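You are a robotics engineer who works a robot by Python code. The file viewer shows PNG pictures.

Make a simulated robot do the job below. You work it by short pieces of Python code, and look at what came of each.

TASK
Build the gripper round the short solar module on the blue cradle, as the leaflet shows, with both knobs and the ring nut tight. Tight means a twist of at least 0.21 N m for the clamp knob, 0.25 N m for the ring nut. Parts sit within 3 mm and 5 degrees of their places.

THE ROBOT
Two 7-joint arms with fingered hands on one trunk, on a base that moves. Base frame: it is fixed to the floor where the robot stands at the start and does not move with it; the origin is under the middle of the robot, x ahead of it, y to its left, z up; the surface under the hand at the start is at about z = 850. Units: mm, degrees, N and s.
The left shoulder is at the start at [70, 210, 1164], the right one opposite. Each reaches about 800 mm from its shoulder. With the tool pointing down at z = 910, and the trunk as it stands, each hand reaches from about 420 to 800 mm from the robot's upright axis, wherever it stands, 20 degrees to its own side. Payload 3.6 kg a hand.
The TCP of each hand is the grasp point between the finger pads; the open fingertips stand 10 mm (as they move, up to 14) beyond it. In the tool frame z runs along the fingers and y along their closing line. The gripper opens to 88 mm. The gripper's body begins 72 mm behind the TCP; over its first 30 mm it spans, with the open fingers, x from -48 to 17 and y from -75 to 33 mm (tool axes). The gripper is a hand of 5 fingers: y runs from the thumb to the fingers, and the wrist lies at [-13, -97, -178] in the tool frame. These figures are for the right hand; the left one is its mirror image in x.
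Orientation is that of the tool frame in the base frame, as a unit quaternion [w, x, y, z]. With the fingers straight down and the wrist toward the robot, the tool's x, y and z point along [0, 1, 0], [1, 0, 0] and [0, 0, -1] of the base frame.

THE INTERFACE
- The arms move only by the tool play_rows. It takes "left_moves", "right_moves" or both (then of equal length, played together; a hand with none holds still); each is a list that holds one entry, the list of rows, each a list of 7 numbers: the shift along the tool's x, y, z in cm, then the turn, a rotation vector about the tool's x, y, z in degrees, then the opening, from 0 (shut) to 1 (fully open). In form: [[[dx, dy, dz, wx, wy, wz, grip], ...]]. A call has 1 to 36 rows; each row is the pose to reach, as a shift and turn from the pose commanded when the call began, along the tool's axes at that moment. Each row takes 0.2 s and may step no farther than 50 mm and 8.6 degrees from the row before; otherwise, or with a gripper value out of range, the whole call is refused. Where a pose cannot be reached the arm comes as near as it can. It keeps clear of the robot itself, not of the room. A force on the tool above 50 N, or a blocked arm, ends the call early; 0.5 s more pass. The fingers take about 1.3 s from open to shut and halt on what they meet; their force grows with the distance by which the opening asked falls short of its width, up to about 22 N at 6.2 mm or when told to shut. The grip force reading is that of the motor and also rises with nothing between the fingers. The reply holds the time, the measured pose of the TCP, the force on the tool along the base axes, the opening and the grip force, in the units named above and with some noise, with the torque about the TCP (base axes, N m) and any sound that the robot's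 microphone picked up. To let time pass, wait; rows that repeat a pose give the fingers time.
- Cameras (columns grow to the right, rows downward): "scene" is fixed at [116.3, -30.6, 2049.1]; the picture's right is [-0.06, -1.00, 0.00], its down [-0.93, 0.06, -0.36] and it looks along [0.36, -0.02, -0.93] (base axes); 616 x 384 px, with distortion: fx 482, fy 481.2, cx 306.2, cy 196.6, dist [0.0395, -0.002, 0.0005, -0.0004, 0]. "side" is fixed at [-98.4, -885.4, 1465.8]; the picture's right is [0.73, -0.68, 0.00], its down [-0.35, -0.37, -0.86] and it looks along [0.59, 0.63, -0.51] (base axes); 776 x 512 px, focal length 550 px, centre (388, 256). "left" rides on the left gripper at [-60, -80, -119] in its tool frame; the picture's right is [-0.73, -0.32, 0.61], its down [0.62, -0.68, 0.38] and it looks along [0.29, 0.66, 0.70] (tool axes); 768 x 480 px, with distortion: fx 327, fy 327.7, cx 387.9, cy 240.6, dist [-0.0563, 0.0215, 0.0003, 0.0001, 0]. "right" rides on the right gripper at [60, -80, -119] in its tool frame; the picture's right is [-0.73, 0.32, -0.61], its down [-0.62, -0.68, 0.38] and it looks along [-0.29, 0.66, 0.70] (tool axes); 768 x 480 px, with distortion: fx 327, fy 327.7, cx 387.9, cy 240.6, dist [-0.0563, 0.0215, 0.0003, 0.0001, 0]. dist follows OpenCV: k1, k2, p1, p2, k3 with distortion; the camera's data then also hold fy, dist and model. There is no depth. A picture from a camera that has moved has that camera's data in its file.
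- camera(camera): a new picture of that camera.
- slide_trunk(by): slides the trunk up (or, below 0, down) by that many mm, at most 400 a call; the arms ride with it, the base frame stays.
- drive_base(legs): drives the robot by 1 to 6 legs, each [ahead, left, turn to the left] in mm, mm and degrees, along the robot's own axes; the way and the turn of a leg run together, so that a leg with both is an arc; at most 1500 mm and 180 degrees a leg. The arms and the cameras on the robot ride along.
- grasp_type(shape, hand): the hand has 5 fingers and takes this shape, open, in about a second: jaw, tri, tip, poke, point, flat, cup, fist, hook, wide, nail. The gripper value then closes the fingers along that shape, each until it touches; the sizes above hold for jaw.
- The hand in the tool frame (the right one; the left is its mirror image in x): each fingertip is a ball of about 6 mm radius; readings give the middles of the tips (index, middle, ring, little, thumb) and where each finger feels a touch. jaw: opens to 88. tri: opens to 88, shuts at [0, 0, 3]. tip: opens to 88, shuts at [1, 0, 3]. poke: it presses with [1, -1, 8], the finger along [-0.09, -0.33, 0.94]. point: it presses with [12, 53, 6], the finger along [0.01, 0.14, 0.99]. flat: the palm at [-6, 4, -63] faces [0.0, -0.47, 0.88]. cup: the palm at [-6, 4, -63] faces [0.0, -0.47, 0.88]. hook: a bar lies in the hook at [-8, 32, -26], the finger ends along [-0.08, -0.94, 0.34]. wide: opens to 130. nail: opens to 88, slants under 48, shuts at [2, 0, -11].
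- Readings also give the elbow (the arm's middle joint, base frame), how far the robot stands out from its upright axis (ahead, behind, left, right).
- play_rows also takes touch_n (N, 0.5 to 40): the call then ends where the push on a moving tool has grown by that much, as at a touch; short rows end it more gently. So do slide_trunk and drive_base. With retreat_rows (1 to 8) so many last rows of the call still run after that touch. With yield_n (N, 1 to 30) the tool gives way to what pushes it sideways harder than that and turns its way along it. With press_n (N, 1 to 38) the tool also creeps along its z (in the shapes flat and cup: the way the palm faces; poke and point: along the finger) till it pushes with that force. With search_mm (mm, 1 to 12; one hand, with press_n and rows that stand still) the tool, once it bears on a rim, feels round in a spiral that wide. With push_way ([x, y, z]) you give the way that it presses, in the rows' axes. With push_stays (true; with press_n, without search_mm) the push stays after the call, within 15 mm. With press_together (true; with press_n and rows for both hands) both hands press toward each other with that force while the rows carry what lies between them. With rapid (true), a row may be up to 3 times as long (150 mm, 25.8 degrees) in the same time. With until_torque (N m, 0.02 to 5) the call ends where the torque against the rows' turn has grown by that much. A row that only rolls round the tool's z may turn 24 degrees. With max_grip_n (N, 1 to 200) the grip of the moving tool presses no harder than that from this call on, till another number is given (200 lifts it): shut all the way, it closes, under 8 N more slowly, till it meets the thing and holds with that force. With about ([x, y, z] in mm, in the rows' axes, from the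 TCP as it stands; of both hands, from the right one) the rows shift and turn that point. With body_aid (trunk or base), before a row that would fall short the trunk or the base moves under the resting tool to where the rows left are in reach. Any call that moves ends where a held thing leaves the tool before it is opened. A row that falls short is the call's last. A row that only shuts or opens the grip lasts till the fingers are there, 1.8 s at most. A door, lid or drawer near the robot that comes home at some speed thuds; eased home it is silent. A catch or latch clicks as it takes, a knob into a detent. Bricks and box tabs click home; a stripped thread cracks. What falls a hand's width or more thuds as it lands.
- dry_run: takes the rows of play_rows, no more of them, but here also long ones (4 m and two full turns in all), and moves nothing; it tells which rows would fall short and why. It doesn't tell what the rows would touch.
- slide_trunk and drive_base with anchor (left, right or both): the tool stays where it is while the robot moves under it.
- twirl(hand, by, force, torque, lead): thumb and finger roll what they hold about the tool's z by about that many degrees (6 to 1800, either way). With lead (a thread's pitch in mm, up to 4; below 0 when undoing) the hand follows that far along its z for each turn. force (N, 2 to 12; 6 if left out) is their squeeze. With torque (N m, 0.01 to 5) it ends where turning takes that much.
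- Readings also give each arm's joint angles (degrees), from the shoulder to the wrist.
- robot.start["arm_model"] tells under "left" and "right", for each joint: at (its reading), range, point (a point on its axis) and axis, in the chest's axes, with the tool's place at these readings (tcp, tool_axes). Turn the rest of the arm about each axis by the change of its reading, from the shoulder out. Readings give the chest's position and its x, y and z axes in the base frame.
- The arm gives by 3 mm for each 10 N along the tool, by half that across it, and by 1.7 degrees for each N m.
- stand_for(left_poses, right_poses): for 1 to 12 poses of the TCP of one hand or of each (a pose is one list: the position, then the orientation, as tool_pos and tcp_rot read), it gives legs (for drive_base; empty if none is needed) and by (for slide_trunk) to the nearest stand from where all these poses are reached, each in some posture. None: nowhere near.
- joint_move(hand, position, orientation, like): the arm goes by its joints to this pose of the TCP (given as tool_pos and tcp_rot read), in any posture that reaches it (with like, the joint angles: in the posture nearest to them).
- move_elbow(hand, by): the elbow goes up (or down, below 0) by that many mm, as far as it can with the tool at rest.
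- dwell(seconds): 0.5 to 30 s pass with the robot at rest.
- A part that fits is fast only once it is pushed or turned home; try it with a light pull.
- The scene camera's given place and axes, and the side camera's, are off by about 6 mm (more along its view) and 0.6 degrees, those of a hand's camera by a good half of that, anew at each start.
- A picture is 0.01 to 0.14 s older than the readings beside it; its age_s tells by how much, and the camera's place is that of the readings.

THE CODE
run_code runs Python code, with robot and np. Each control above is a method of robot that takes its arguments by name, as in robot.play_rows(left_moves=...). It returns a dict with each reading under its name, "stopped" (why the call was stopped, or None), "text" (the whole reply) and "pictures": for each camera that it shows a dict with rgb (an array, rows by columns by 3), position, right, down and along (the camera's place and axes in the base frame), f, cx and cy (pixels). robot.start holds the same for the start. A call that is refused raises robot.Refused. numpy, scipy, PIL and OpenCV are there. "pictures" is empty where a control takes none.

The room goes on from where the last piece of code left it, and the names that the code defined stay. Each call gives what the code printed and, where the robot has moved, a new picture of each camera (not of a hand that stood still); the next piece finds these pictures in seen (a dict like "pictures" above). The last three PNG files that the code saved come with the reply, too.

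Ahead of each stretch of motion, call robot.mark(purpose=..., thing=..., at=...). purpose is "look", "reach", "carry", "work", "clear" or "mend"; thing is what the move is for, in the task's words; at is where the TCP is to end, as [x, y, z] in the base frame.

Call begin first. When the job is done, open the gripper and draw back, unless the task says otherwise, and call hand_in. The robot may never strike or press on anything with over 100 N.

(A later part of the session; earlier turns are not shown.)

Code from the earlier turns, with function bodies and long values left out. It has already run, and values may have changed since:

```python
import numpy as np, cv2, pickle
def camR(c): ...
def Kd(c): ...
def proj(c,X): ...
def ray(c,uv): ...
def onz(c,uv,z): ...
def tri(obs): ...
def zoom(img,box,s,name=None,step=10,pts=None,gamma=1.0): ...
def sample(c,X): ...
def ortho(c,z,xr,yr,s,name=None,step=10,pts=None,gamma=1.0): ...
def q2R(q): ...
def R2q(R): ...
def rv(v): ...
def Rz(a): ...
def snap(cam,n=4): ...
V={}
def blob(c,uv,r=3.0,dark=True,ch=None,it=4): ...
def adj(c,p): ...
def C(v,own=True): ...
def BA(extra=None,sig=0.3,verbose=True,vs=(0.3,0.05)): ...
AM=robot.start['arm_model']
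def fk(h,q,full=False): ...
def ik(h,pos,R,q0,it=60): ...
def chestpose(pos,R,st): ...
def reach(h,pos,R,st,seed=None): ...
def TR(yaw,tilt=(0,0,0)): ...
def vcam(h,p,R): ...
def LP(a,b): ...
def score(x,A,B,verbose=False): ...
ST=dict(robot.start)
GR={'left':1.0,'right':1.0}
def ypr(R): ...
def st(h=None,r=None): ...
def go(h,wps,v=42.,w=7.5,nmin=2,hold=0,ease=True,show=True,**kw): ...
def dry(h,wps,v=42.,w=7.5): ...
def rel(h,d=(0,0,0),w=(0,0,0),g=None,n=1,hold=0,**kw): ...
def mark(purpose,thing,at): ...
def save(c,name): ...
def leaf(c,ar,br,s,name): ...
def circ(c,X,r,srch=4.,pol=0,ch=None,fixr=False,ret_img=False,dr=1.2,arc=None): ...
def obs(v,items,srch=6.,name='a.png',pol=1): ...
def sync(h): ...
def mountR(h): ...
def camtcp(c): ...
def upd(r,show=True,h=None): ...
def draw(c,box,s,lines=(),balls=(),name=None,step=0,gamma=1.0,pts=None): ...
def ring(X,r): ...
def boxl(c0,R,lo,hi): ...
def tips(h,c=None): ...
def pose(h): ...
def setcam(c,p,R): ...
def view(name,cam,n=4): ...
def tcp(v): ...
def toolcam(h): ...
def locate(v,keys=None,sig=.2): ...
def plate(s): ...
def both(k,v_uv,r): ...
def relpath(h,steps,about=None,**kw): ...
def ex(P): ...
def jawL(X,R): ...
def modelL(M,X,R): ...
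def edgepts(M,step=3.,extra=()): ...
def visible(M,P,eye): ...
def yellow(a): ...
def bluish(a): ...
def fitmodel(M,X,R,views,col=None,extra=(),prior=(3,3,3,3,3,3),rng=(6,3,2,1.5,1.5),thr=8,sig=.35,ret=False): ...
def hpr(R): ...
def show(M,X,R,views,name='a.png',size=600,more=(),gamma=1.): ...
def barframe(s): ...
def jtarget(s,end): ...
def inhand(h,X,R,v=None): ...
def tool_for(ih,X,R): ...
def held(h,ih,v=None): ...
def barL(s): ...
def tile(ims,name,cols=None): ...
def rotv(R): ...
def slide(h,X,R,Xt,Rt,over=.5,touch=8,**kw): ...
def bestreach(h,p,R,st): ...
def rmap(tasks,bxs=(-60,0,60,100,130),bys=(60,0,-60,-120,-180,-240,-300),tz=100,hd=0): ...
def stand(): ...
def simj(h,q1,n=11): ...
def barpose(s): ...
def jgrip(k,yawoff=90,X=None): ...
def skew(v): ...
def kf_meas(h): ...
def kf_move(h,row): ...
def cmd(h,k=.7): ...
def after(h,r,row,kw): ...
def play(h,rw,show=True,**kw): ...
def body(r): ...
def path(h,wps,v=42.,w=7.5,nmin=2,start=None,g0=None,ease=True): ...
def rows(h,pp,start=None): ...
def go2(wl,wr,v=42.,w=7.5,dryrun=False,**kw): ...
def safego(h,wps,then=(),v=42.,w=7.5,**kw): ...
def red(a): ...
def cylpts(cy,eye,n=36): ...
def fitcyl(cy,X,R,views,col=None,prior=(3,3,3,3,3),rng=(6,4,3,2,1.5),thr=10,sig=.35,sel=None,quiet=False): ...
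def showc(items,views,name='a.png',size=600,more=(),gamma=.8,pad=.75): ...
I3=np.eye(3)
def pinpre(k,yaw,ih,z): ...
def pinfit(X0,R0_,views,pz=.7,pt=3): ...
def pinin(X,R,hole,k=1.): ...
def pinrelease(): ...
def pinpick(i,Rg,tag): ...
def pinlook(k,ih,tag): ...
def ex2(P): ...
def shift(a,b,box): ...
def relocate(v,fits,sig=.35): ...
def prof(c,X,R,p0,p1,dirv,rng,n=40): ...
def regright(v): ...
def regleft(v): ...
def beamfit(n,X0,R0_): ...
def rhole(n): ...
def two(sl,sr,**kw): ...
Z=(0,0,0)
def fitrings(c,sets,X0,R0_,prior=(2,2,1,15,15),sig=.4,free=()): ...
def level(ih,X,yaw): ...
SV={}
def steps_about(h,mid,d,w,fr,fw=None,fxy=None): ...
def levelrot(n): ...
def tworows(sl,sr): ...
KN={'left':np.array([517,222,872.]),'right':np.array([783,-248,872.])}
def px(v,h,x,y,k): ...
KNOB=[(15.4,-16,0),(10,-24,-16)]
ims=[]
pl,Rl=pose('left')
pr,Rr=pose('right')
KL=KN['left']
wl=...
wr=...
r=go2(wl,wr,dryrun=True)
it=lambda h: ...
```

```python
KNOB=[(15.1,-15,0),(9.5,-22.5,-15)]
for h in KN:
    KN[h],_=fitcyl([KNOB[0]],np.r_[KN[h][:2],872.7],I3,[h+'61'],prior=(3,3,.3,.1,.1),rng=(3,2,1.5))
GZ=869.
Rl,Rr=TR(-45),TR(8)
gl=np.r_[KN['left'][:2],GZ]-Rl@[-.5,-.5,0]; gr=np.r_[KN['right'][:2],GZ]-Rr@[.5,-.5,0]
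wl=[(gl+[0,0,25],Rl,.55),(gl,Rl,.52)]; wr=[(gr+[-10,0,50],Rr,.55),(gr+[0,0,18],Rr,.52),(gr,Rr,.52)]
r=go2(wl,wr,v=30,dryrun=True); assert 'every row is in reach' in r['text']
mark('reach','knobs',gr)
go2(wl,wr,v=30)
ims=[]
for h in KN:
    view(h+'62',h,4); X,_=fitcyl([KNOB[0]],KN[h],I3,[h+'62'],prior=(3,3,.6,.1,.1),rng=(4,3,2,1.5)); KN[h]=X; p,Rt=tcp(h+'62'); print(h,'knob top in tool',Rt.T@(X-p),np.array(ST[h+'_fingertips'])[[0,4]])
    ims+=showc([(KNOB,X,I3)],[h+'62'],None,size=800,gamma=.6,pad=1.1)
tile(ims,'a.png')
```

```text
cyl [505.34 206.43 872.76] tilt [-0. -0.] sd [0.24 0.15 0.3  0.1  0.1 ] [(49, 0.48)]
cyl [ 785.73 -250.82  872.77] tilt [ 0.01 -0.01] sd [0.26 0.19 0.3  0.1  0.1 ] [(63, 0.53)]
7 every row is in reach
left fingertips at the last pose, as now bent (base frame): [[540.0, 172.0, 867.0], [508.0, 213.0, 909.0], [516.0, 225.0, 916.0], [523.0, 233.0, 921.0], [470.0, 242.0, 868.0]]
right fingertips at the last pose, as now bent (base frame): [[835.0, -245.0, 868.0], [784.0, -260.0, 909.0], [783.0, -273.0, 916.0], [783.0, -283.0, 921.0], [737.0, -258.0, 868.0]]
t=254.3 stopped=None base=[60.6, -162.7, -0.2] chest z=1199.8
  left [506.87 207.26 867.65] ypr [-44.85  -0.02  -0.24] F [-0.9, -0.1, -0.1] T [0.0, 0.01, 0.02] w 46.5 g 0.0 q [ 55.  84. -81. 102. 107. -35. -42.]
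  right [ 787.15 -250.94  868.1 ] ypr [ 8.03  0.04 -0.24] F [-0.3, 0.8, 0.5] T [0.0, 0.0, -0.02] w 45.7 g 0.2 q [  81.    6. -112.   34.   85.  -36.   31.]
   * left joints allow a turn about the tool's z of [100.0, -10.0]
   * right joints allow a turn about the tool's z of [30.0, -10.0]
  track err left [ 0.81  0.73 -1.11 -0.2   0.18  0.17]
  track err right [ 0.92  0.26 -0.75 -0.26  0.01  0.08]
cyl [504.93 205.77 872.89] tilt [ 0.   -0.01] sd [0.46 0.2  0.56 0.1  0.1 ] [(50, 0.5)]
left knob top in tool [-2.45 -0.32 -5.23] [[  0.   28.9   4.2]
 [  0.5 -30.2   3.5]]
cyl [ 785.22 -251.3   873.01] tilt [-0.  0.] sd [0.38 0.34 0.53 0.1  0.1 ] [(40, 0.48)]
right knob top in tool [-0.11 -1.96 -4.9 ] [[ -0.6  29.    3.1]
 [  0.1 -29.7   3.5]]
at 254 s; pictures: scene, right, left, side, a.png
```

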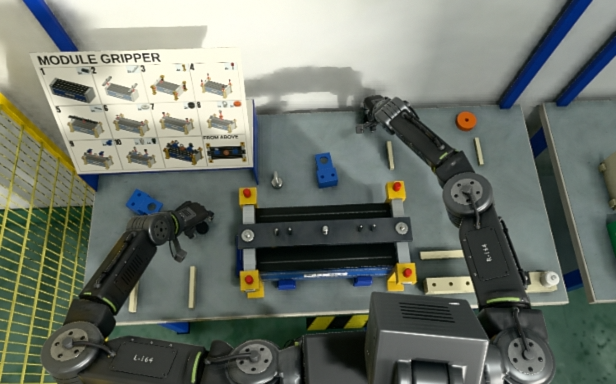

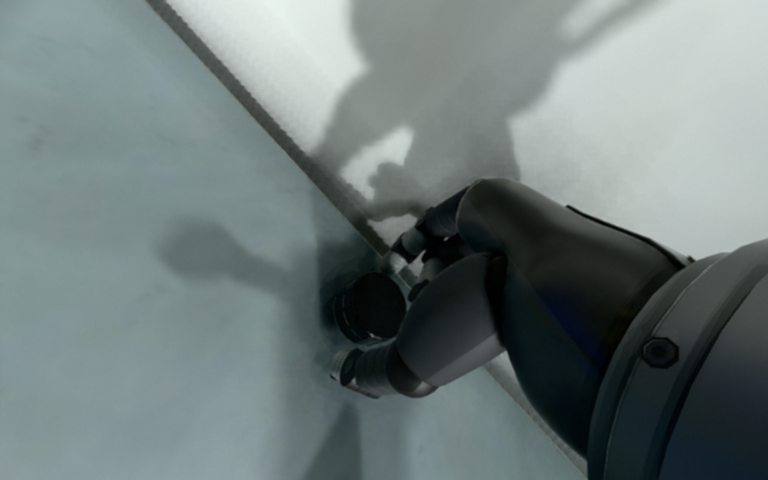

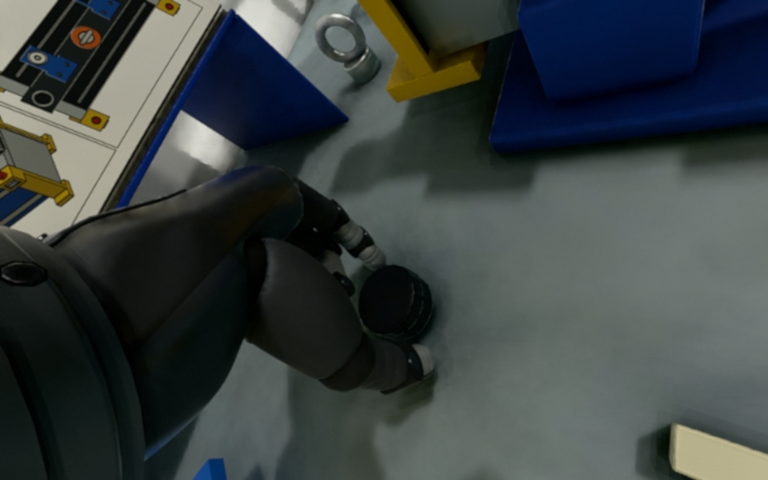

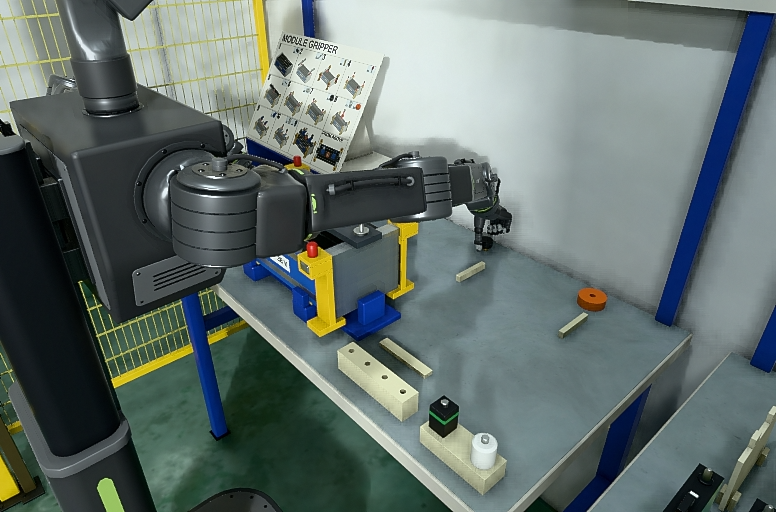

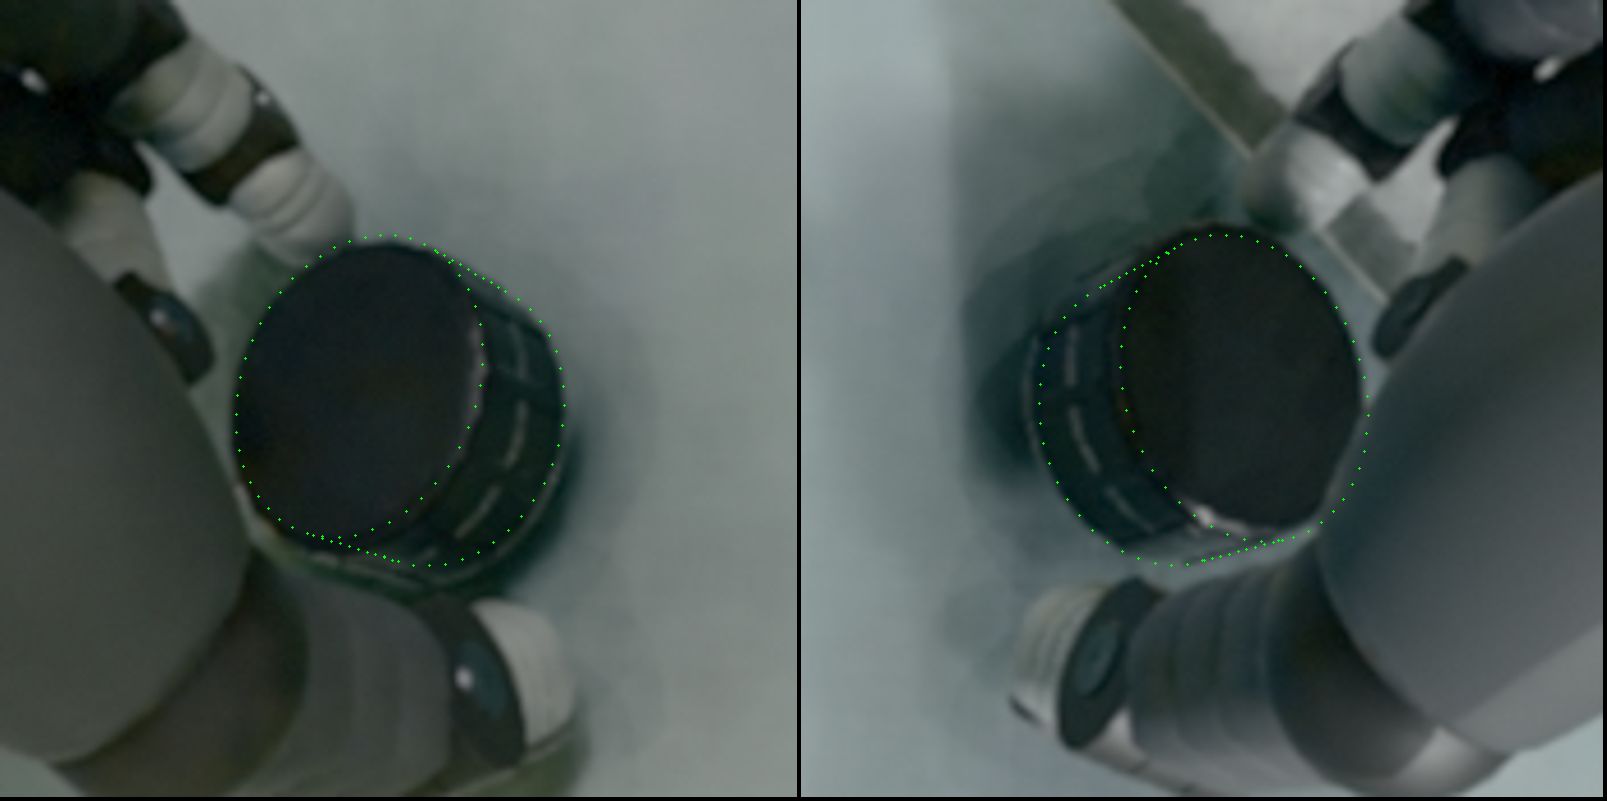

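```python
def stretch(v,box,s,p=(1,85),g=.7,step=10):
    a=np.asarray(V[v]['rgb'],float); b=[int(round(x)) for x in box]; sub=a[max(b[1],0):b[3],max(b[0],0):b[2]]; lo,hi=np.percentile(sub,p[0]),np.percentile(sub,p[1])
    return zoom(np.clip((a-lo)/(hi-lo),0,1)**g*255,box,s,step=step)
for h in KN: view(h+'62',h,12)
tile([stretch('left62',(350,255,445,355),9.5,(1,75)),stretch('right62',(322,260,417,360),9.5,(1,75))],'a.png')
```

```text
at 254 s; pictures: a.png
```

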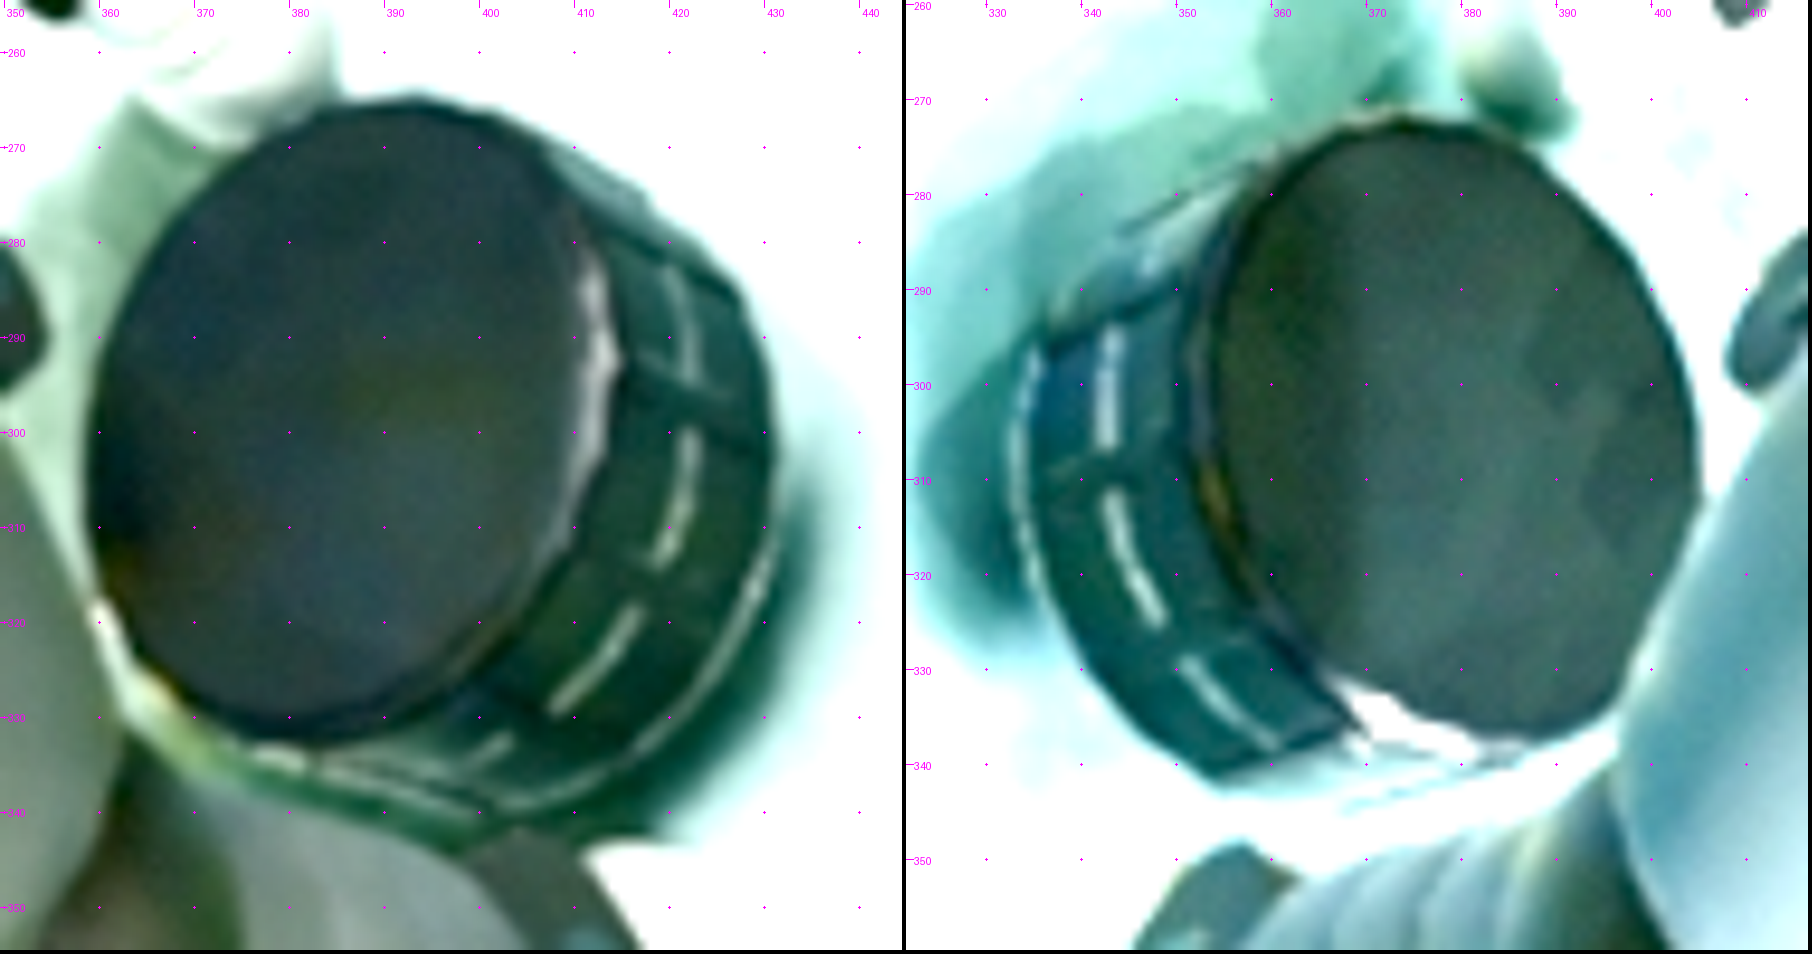

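```python
KS={'left':[(14.8,-.6,[(393,264.5),(383,265.8),(374,270.5),(366,278.5),(360.5,289),(358.4,301),(359,313),(363,324),(414,295),(412.5,306),(408,317),(400,326),(390,331.5),(380,333)]),
(15,-8,[(420.5,284),(422.3,295),(422.3,301),(419.5,313),(416,320),(408.5,329),(402,333)]),(15,-15.5,[(428,287),(431.3,300),(430,313),(425,325),(417,333.5),(405,339)])],
'right':[(14.8,-.6,[(374,271.5),(383,273),(391,278.5),(398.5,287),(403.5,298),(405.3,309),(397,333),(388,339),(378,338.5),(366,333),(357,323),(351.5,310),(351,296),(355,283),(363,275)]),
(15,-8,[(343.3,295),(342.6,305),(343.3,312),(347.5,324),(351.5,330),(360,338)]),(15,-15.5,[(335,297),(333.2,308),(335,320),(340,331),(347,338.5),(355,343)])]}
for h in KN:
    X,R=fitrings(C(h+'62'),KS[h],np.r_[KN[h][:2],872.8],I3,prior=(3,3,.7,1,1),free=(0,1,2)); p,Rt=tcp(h+'62'); print(h,Rt.T@(X-p)); KN[h]=X
```

```text
rings [505.44 206.9  872.83] normal [-0.03  0.02  1.  ] dr 0.8013952604031275 sd [0.58 0.13 0.67 0.75 0.65 0.13] rms px 0.4921045543647843
left [-1.29 -0.76 -5.16]
rings [ 785.83 -250.43  872.82] normal [-0.01 -0.01  1.  ] dr 0.7100517797041194 sd [0.48 0.29 0.66 0.62 0.59 0.13] rms px 0.3999722412418698
right [ 0.67 -1.24 -4.72]
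at 254 s; pictures: none, as the robot has not moved
```

```python
KNOB=[(15.7,-16,0),(9.5,-22.7,-16)]
dl=pose('left')[1]@np.array([-1.1,0,-1.4]); dr=pose('right')[1]@np.array([.4,-.5,-1.0])
two([(dl,Z,.45),(dl,Z,0.),(dl,Z,0.)],[(dr,Z,.45),(dr,Z,0.),(dr,Z,0.)],max_grip_n=9)
for h in KN: view(h+'63',h,8); print(h,np.array(ST[h+'_fingertips'])[[0,4]])
tile([stretch('left63',(350,255,445,355),9.5,(1,75)),stretch('right63',(322,260,417,360),9.5,(1,75))],'a.png')
```

```text
t=256.6 stopped=None base=[60.6, -162.7, -0.2] chest z=1199.8
  left [506.11 206.61 869.54] ypr [-44.85  -0.01  -0.24] F [0.9, 0.4, 0.5] T [0.01, -0.01, 0.02] w 28.1 g 9.2 q [ 55.  84. -80. 102. 107. -35. -42.]
  right [ 785.2  -251.05  868.59] ypr [ 7.96  0.03 -0.14] F [-0.1, -1.1, 0.0] T [0.01, -0.01, -0.02] w 27.5 g 8.8 q [  81.    6. -112.   35.   84.  -36.   33.]
   * left_mean force [-0.08, 0.09, 0.1]
   * left_touch [[-0.4, 15.2, 3.0], None, None, None, [-0.1, -17.6, 2.0]]
   * right_mean force [0.29, -0.15, 0.09]
   * right_touch [[0.5, 14.4, 2.7], None, None, None, [0.1, -16.8, 1.9]]
   * left joints allow a turn about the tool's z of [100.0, -10.0]
   * right joints allow a turn about the tool's z of [30.0, -10.0]
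  track err left [ 0.63  0.64 -0.16 -0.13  0.13  0.1 ]
  track err right [-0.71 -0.2  -1.05 -0.09  0.01 -0.01]
left [[ -1.   18.3   2.2]
 [  0.3 -20.5   2.2]]
right [[  0.8  19.    2.6]
 [  0.  -19.9   1.4]]
at 257 s; pictures: scene, right, left, side, a.png
```

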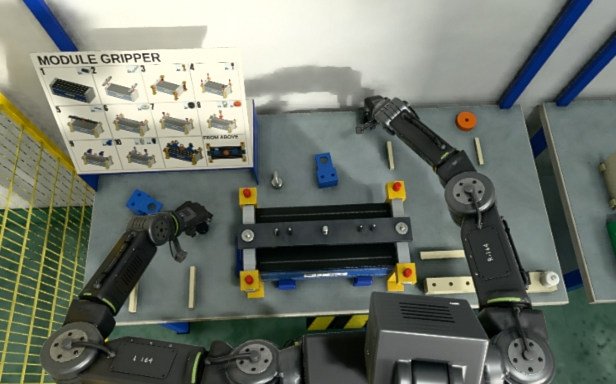

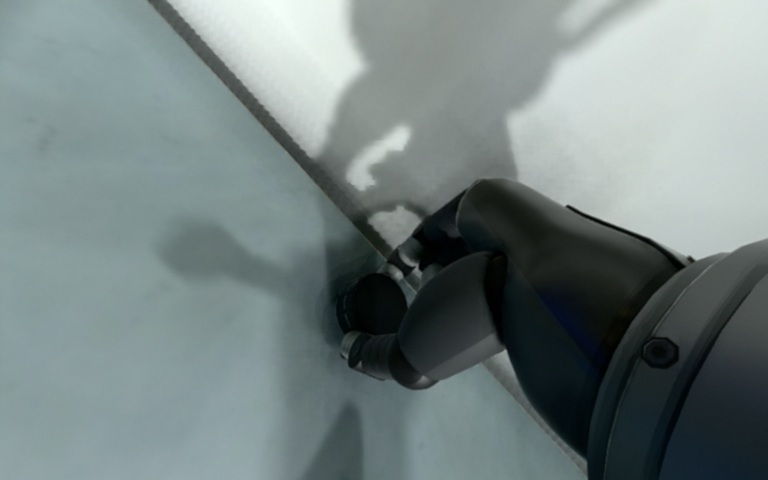

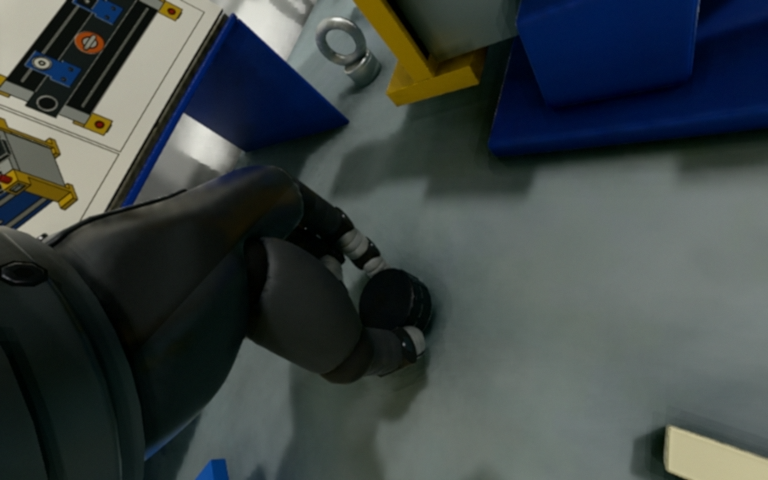

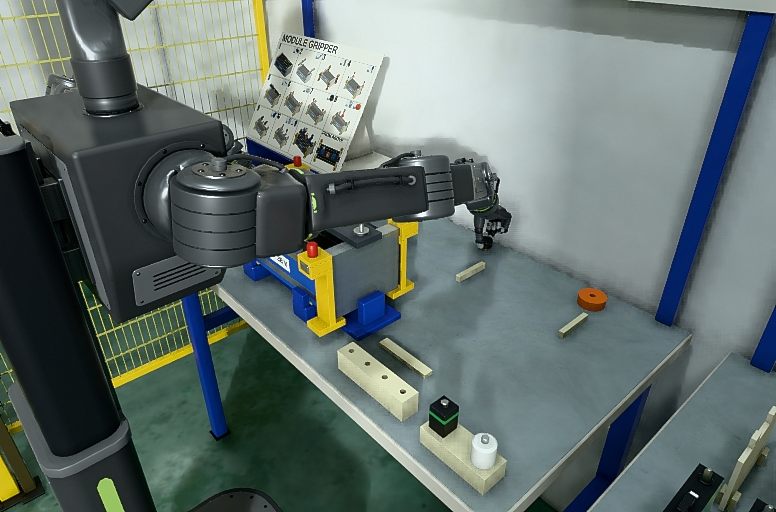

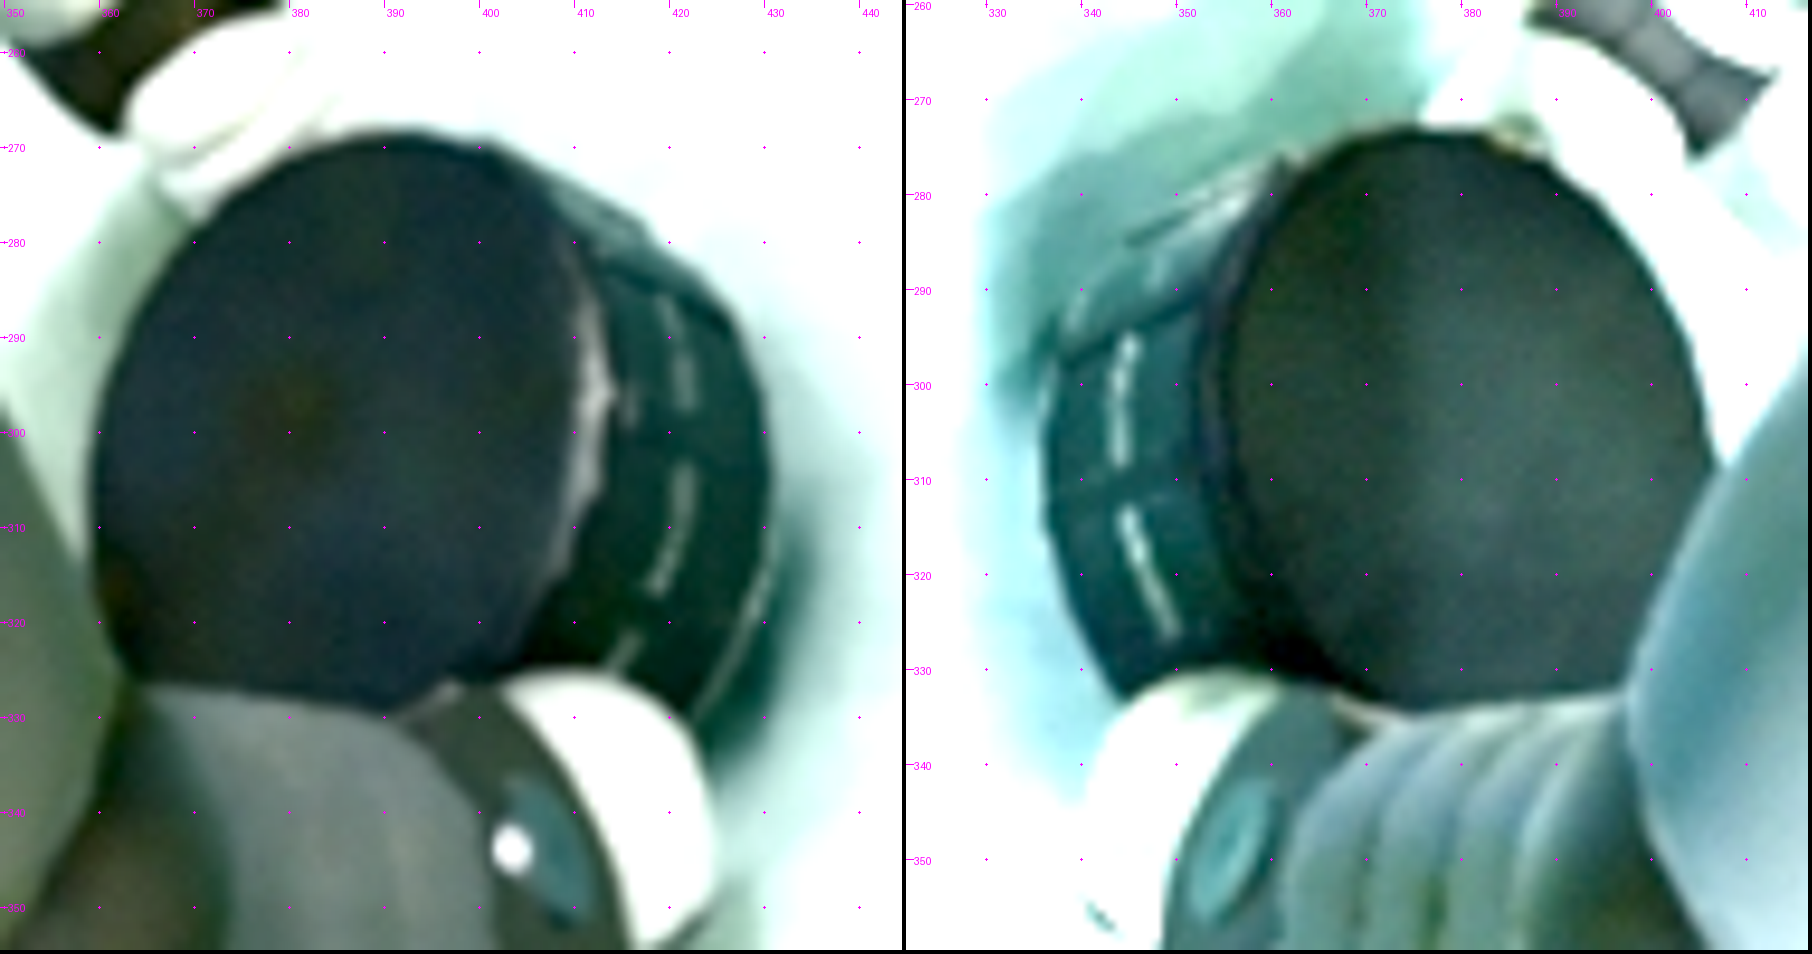

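```python
IH={'left':(np.array([-.4,-1.2,-3.7]),pose('left')[1].T@I3),'right':(np.array([.4,-1.2,-3.9]),pose('right')[1].T@I3)}
SS={'left':np.array([427.0,74.4,1044.5]),'right':np.array([421.4,-261.8,1044.5])}
wp={}
for h,y in(('left',-62),('right',78)):
    p,R=level(IH[h],SS[h]+[0,0,22.7+10],y); p0,R0_=pose(h); y0=ypr(R0_)[0]
    if h=='left': wp[h]=[(p0+[0,0,40],R0_),(np.array([480,180,1040.]),TR(-53)),(p+[10,30,4],R),(p,R)]
    else: wp[h]=[(p0+[-4,0,35],R0_),(np.array([660,-256,1050.]),TR(35)),(p+[70,0,10],TR(68)),(p,R)]
r=go2(wp['left'],wp['right'],v=38,w=7,dryrun=True); assert 'every row is in reach' in r['text']
mark('carry','knobs',wp['right'][-1][0])
go2(wp['left'],wp['right'],v=38,w=7)
for h in KN: view(h+'64',h,10); print(h,np.array(ST[h+'_fingertips'])[[0,4]])
tile([stretch('left64',(350,255,465,365),8,(1,92)),stretch('right64',(302,260,417,370),8,(1,92))],'a.png')
```

```text
15 every row is in reach
left fingertips at the last pose, as now bent (base frame): [[433.0, 56.0, 1070.0], [431.0, 78.0, 1121.0], [442.0, 87.0, 1126.0], [450.0, 92.0, 1131.0], [416.0, 91.0, 1071.0]]
right fingertips at the last pose, as now bent (base frame): [[426.0, -242.0, 1070.0], [428.0, -266.0, 1121.0], [441.0, -271.0, 1125.0], [449.0, -274.0, 1130.0], [418.0, -281.0, 1071.0]]
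t=260.8 stopped=None base=[60.6, -162.7, -0.2] chest z=1200.3
  left [ 426.87   72.59 1074.24] ypr [-62.36   0.06   0.01] F [0.4, 0.2, -1.1] T [0.01, -0.02, -0.03] w 26.5 g 4.3 q [ 72.  88. -60. 134. 108. -64. -18.]
  right [ 423.05 -260.98 1073.43] ypr [77.97 -0.13 -0.32] F [-0.3, -0.9, 0.2] T [0.01, 0.0, 0.0] w 27.6 g 9.1 q [ 113.   60. -104.  134.  107.  -50.   -8.]
   * left_touch [[1.3, 14.9, 2.5], None, None, None, [0.1, -16.7, 2.0]]
   * right_touch [[0.3, 15.5, 2.1], None, None, None, [0.1, -15.9, 2.5]]
   * left joints allow a turn about the tool's z of [40.0, -30.0]
   * right joints allow a turn about the tool's z of [30.0, -100.0]
  track err left [-0.75 -0.72  0.81  0.16 -0.16 -0.33]
  track err right [ 0.84 -0.23 -0.09  0.09 -0.2  -0.04]
left [[  0.6  18.5   2.8]
 [  0.  -22.3   1.9]]
right [[  0.7  17.9   3.1]
 [  0.  -19.9   1.4]]
at 261 s; pictures: scene, right, left, side, a.png
```

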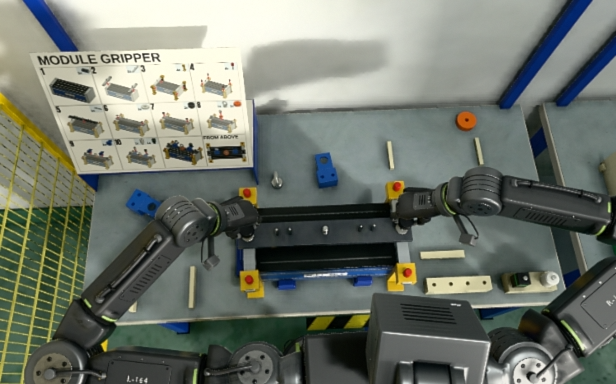

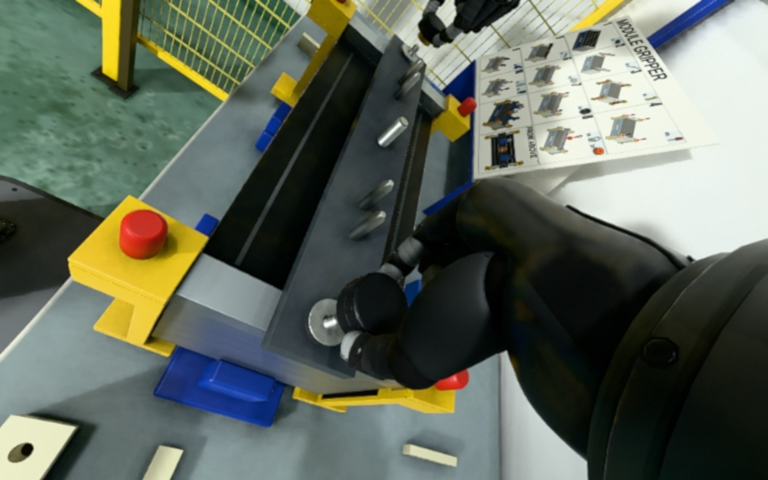

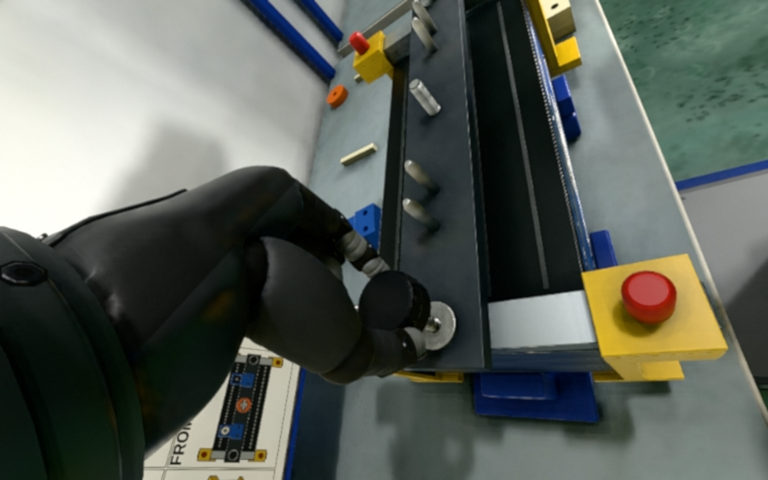

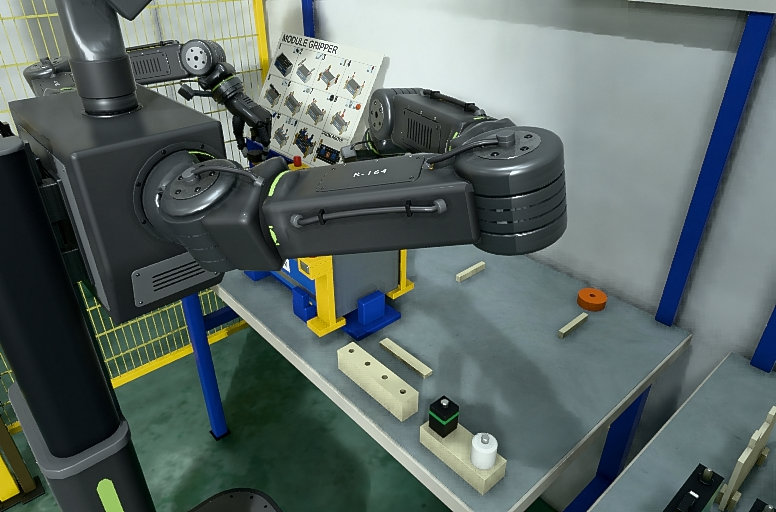

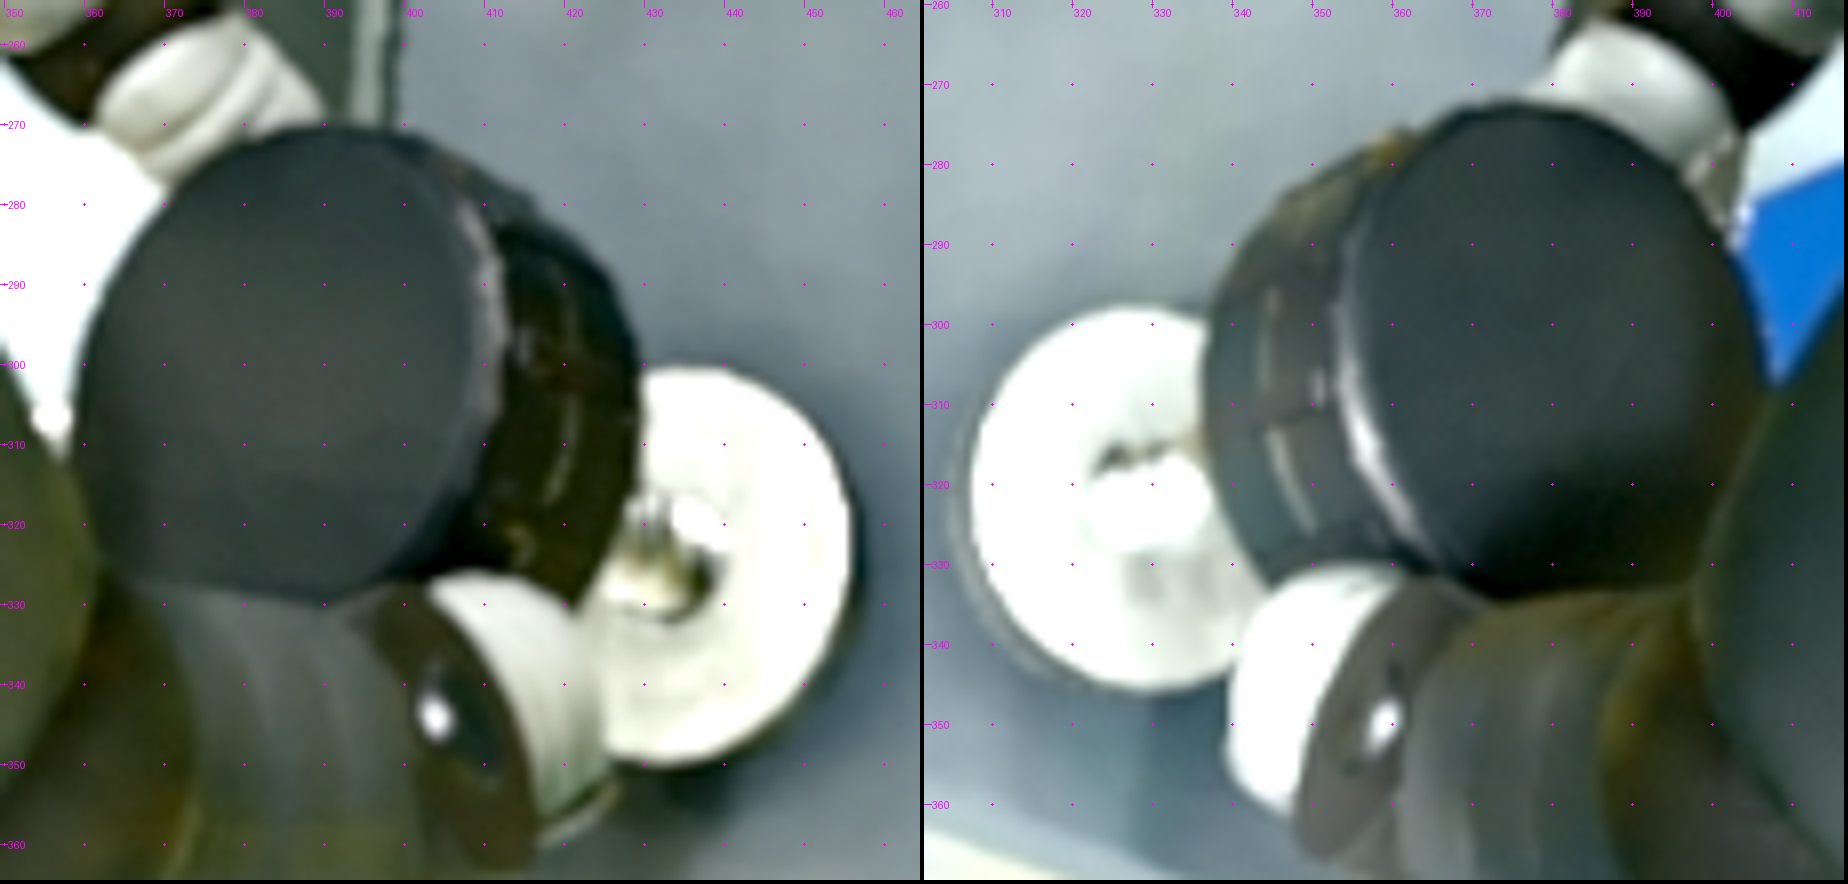

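```python
KS={'left':[(15.55,-.6,[(391,270),(380,272),(370,278.5),(362.5,289),(358.7,301),(358.3,311),(412.5,297),(411,310),(406,321),(409,282),(400,271.5)]),
(15.75,-8,[(420,288),(421,298),(421,305),(418.5,317)]),(15.75,-15.5,[(423,286),(428,295),(429.7,305),(428,318),(423,329)])],
'right':[(15.55,-.6,[(377,272),(386,274),(394,280),(401,290),(406,303),(368,274),(359,281.5),(353.5,293),(353,305),(356.5,318),(363,329)]),
(15.75,-8,[(345,297),(344,307),(345,314),(350,325)]),(15.75,-15.5,[(342,289),(337.5,298),(336,308),(338,320),(343,331)])]}
WS={'left':[(436,300.3),(445,303),(452,310),(456,321),(454,333),(448,343),(439,349),(430,350.3)],'right':[(328,297.7),(319,299.5),(311,307),(307.3,319),(309,331),(315,340),(323,344.8),(332,346)]}
ims=[];KR_={}
for h in KN:
    X,R=held(h,IH[h],h+'64'); X,R=fitrings(C(h+'64'),KS[h],X,I3,prior=(.6,.6,1,4,4),free=(0,1,2)); p,Rt=tcp(h+'64'); print(h,'in tool',Rt.T@(X-p),Rt.T@R[:,2]); KN[h]=X;KR_[h]=R
    Wc,_=fitrings(C(h+'64'),[(13,0,WS[h])],np.r_[SS[h][:2],1031.6],I3,prior=(3,3,.02,.02,.02),free=(0,)); SV[h]=np.r_[Wc[:2],1044.5]
    print('   knob bottom - stud top',X-22.7*R[:,2]-SV[h]); IH[h]=inhand(h,X,R,h+'64')
    ims+=showc([(KNOB,X,R),([(13,-4,0)],Wc,I3),([(4,-13,0)],SV[h],I3)],[h+'64'],None,gamma=.6,pad=.6)
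ims+=showc([(KNOB,KN['left'],KR_['left']),([(13,-17,-13),(4,-13,0)],SV['left'],I3)],['right64'],None,gamma=.6,pad=.6)
tile(ims,'a.png')
```

```text
rings [ 426.5    74.11 1078.07] normal [-0.03  0.03  1.  ] dr -0.38721581712905834 sd [0.59 0.29 0.73 1.   0.61 0.17] rms px 0.373155236682129
left in tool [ 0.38 -1.53 -3.83] [-0.01 -0.04 -1.  ]
rings [ 427.34   75.14 1031.6 ] normal [-0. -0.  1.] dr 0.6076222916448915 sd [0.24 0.11 0.02 0.02 0.02 0.15] rms px 0.1856795662924699
   knob bottom - stud top [-0.14 -1.7  10.89]
rings [ 422.91 -261.79 1078.06] normal [-0.01 -0.06  1.  ] dr -0.4265342214735549 sd [0.53 0.41 0.78 1.04 0.63 0.18] rms px 0.2897341912472428
right in tool [-0.06 -0.81 -4.63] [-0.01 -0.06 -1.  ]
rings [ 421.07 -260.86 1031.6 ] normal [ 0. -0.  1.] dr 0.35292407427666767 sd [0.21 0.14 0.02 0.02 0.02 0.14] rms px 0.14562858124925931
   knob bottom - stud top [ 2.09  0.39 10.9 ]
at 261 s; pictures: a.png
```

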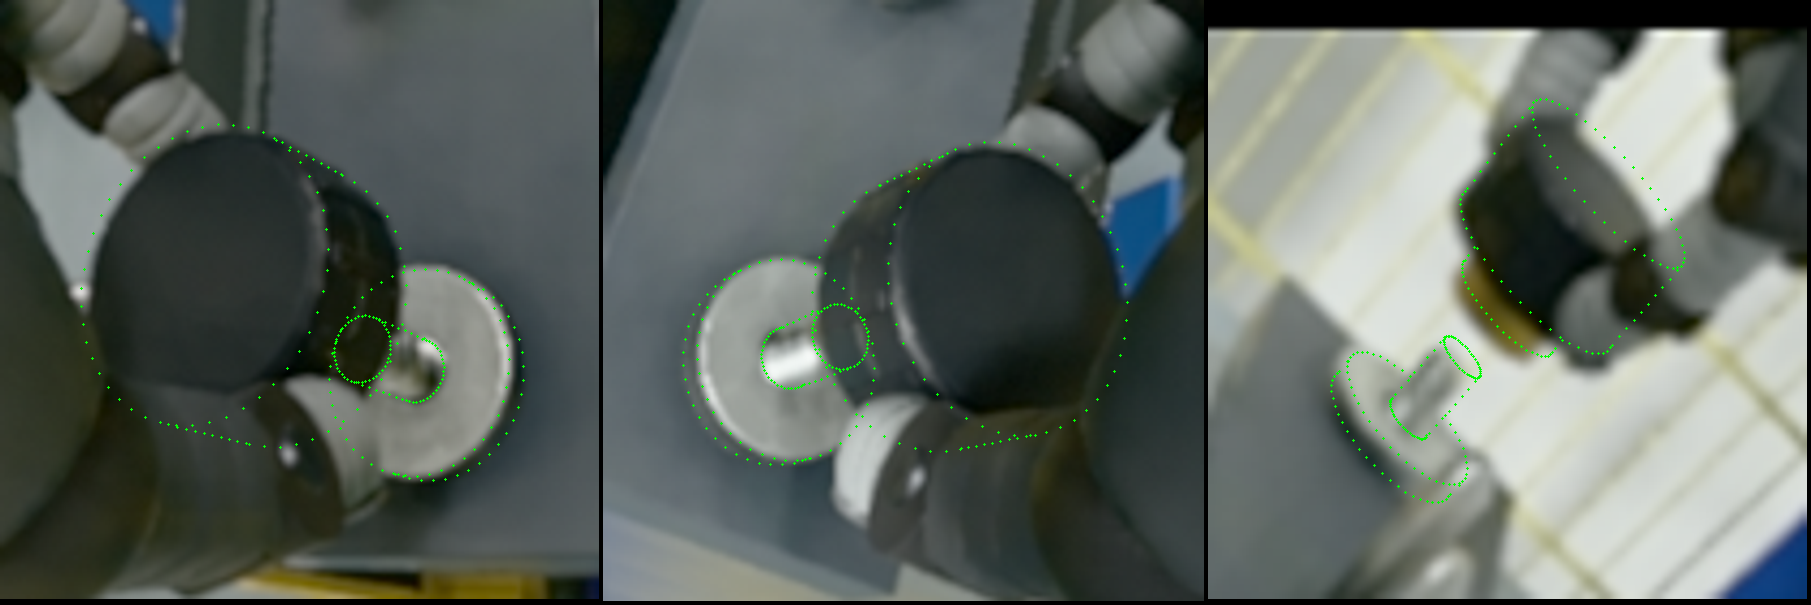

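```python
S={}
for h,off,dz in(('left',[.2,-1.8],-7.),('right',[1.9,.3],-7.5)):
    bot=KN[h]-22.7*KR_[h][:,2]; w=levelrot(KR_[h][:,2])*.6
    S[h]=steps_about(h,bot,np.r_[-np.array(off),dz],w,[.3,.75,1.],[.6,1,1],[.6,1,1])
mark('carry','knobs',pose('right')[0]+S['right'][-1][0])
two(S['left'],S['right'],touch_n=4)
ims=[]
for h in KN: view(h+'65',h,10)
for h,o in(('left','right'),('right','left')):
    X,R=held(h,IH[h],h+'65'); print(h,X-22.7*R[:,2]-SV[h])
    it=[(KNOB,X,R),([(13,-17,-13),(4,-13,0)],SV[h],I3)]
    ims+=showc(it,[h+'65'],None,gamma=.6,pad=.6)
    if h=='left': ims2=showc(it,[o+'65'],None,gamma=.6,pad=.6)
tile(ims+ims2,'a.png')
tile([stretch('left65',(350,255,465,365),8,(1,99.5),.6),stretch('right65',(302,260,417,370),8,(1,99.5),.6)],'b.png')
```

```text
t=261.9 stopped=None base=[60.6, -162.7, -0.2] chest z=1200.3
  left [ 426.03   72.5  1066.66] ypr [-62.29   1.54  -0.52] F [-0.9, 0.0, 0.1] T [0.01, 0.01, 0.03] w 26.5 g 3.2 q [ 71.  87. -60. 133. 107. -64. -17.]
  right [ 420.99 -260.92 1066.33] ypr [77.93  1.87 -0.27] F [0.1, 0.4, 0.4] T [0.0, -0.03, 0.0] w 27.6 g 9.0 q [ 113.   59. -105.  134.  105.  -50.   -6.]
   * left_touch [[1.6, 15.4, 1.7], None, None, None, [0.3, -17.0, 2.5]]
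   * right_touch [[-0.1, 15.0, 1.5], None, None, None, [0.1, -16.4, 2.1]]
   * left joints allow a turn about the tool's z of [40.0, -30.0]
   * right joints allow a turn about the tool's z of [30.0, -110.0]
  track err left [-1.33 -2.06  0.12  0.16 -0.02 -0.18]
  track err right [ 0.46 -0.41  0.44  0.12 -0.08 -0.07]
left [-1.35 -1.43  3.32]
right [-0.11 -0.17  3.8 ]
at 262 s; pictures: scene, right, left, side, a.png, b.png
```

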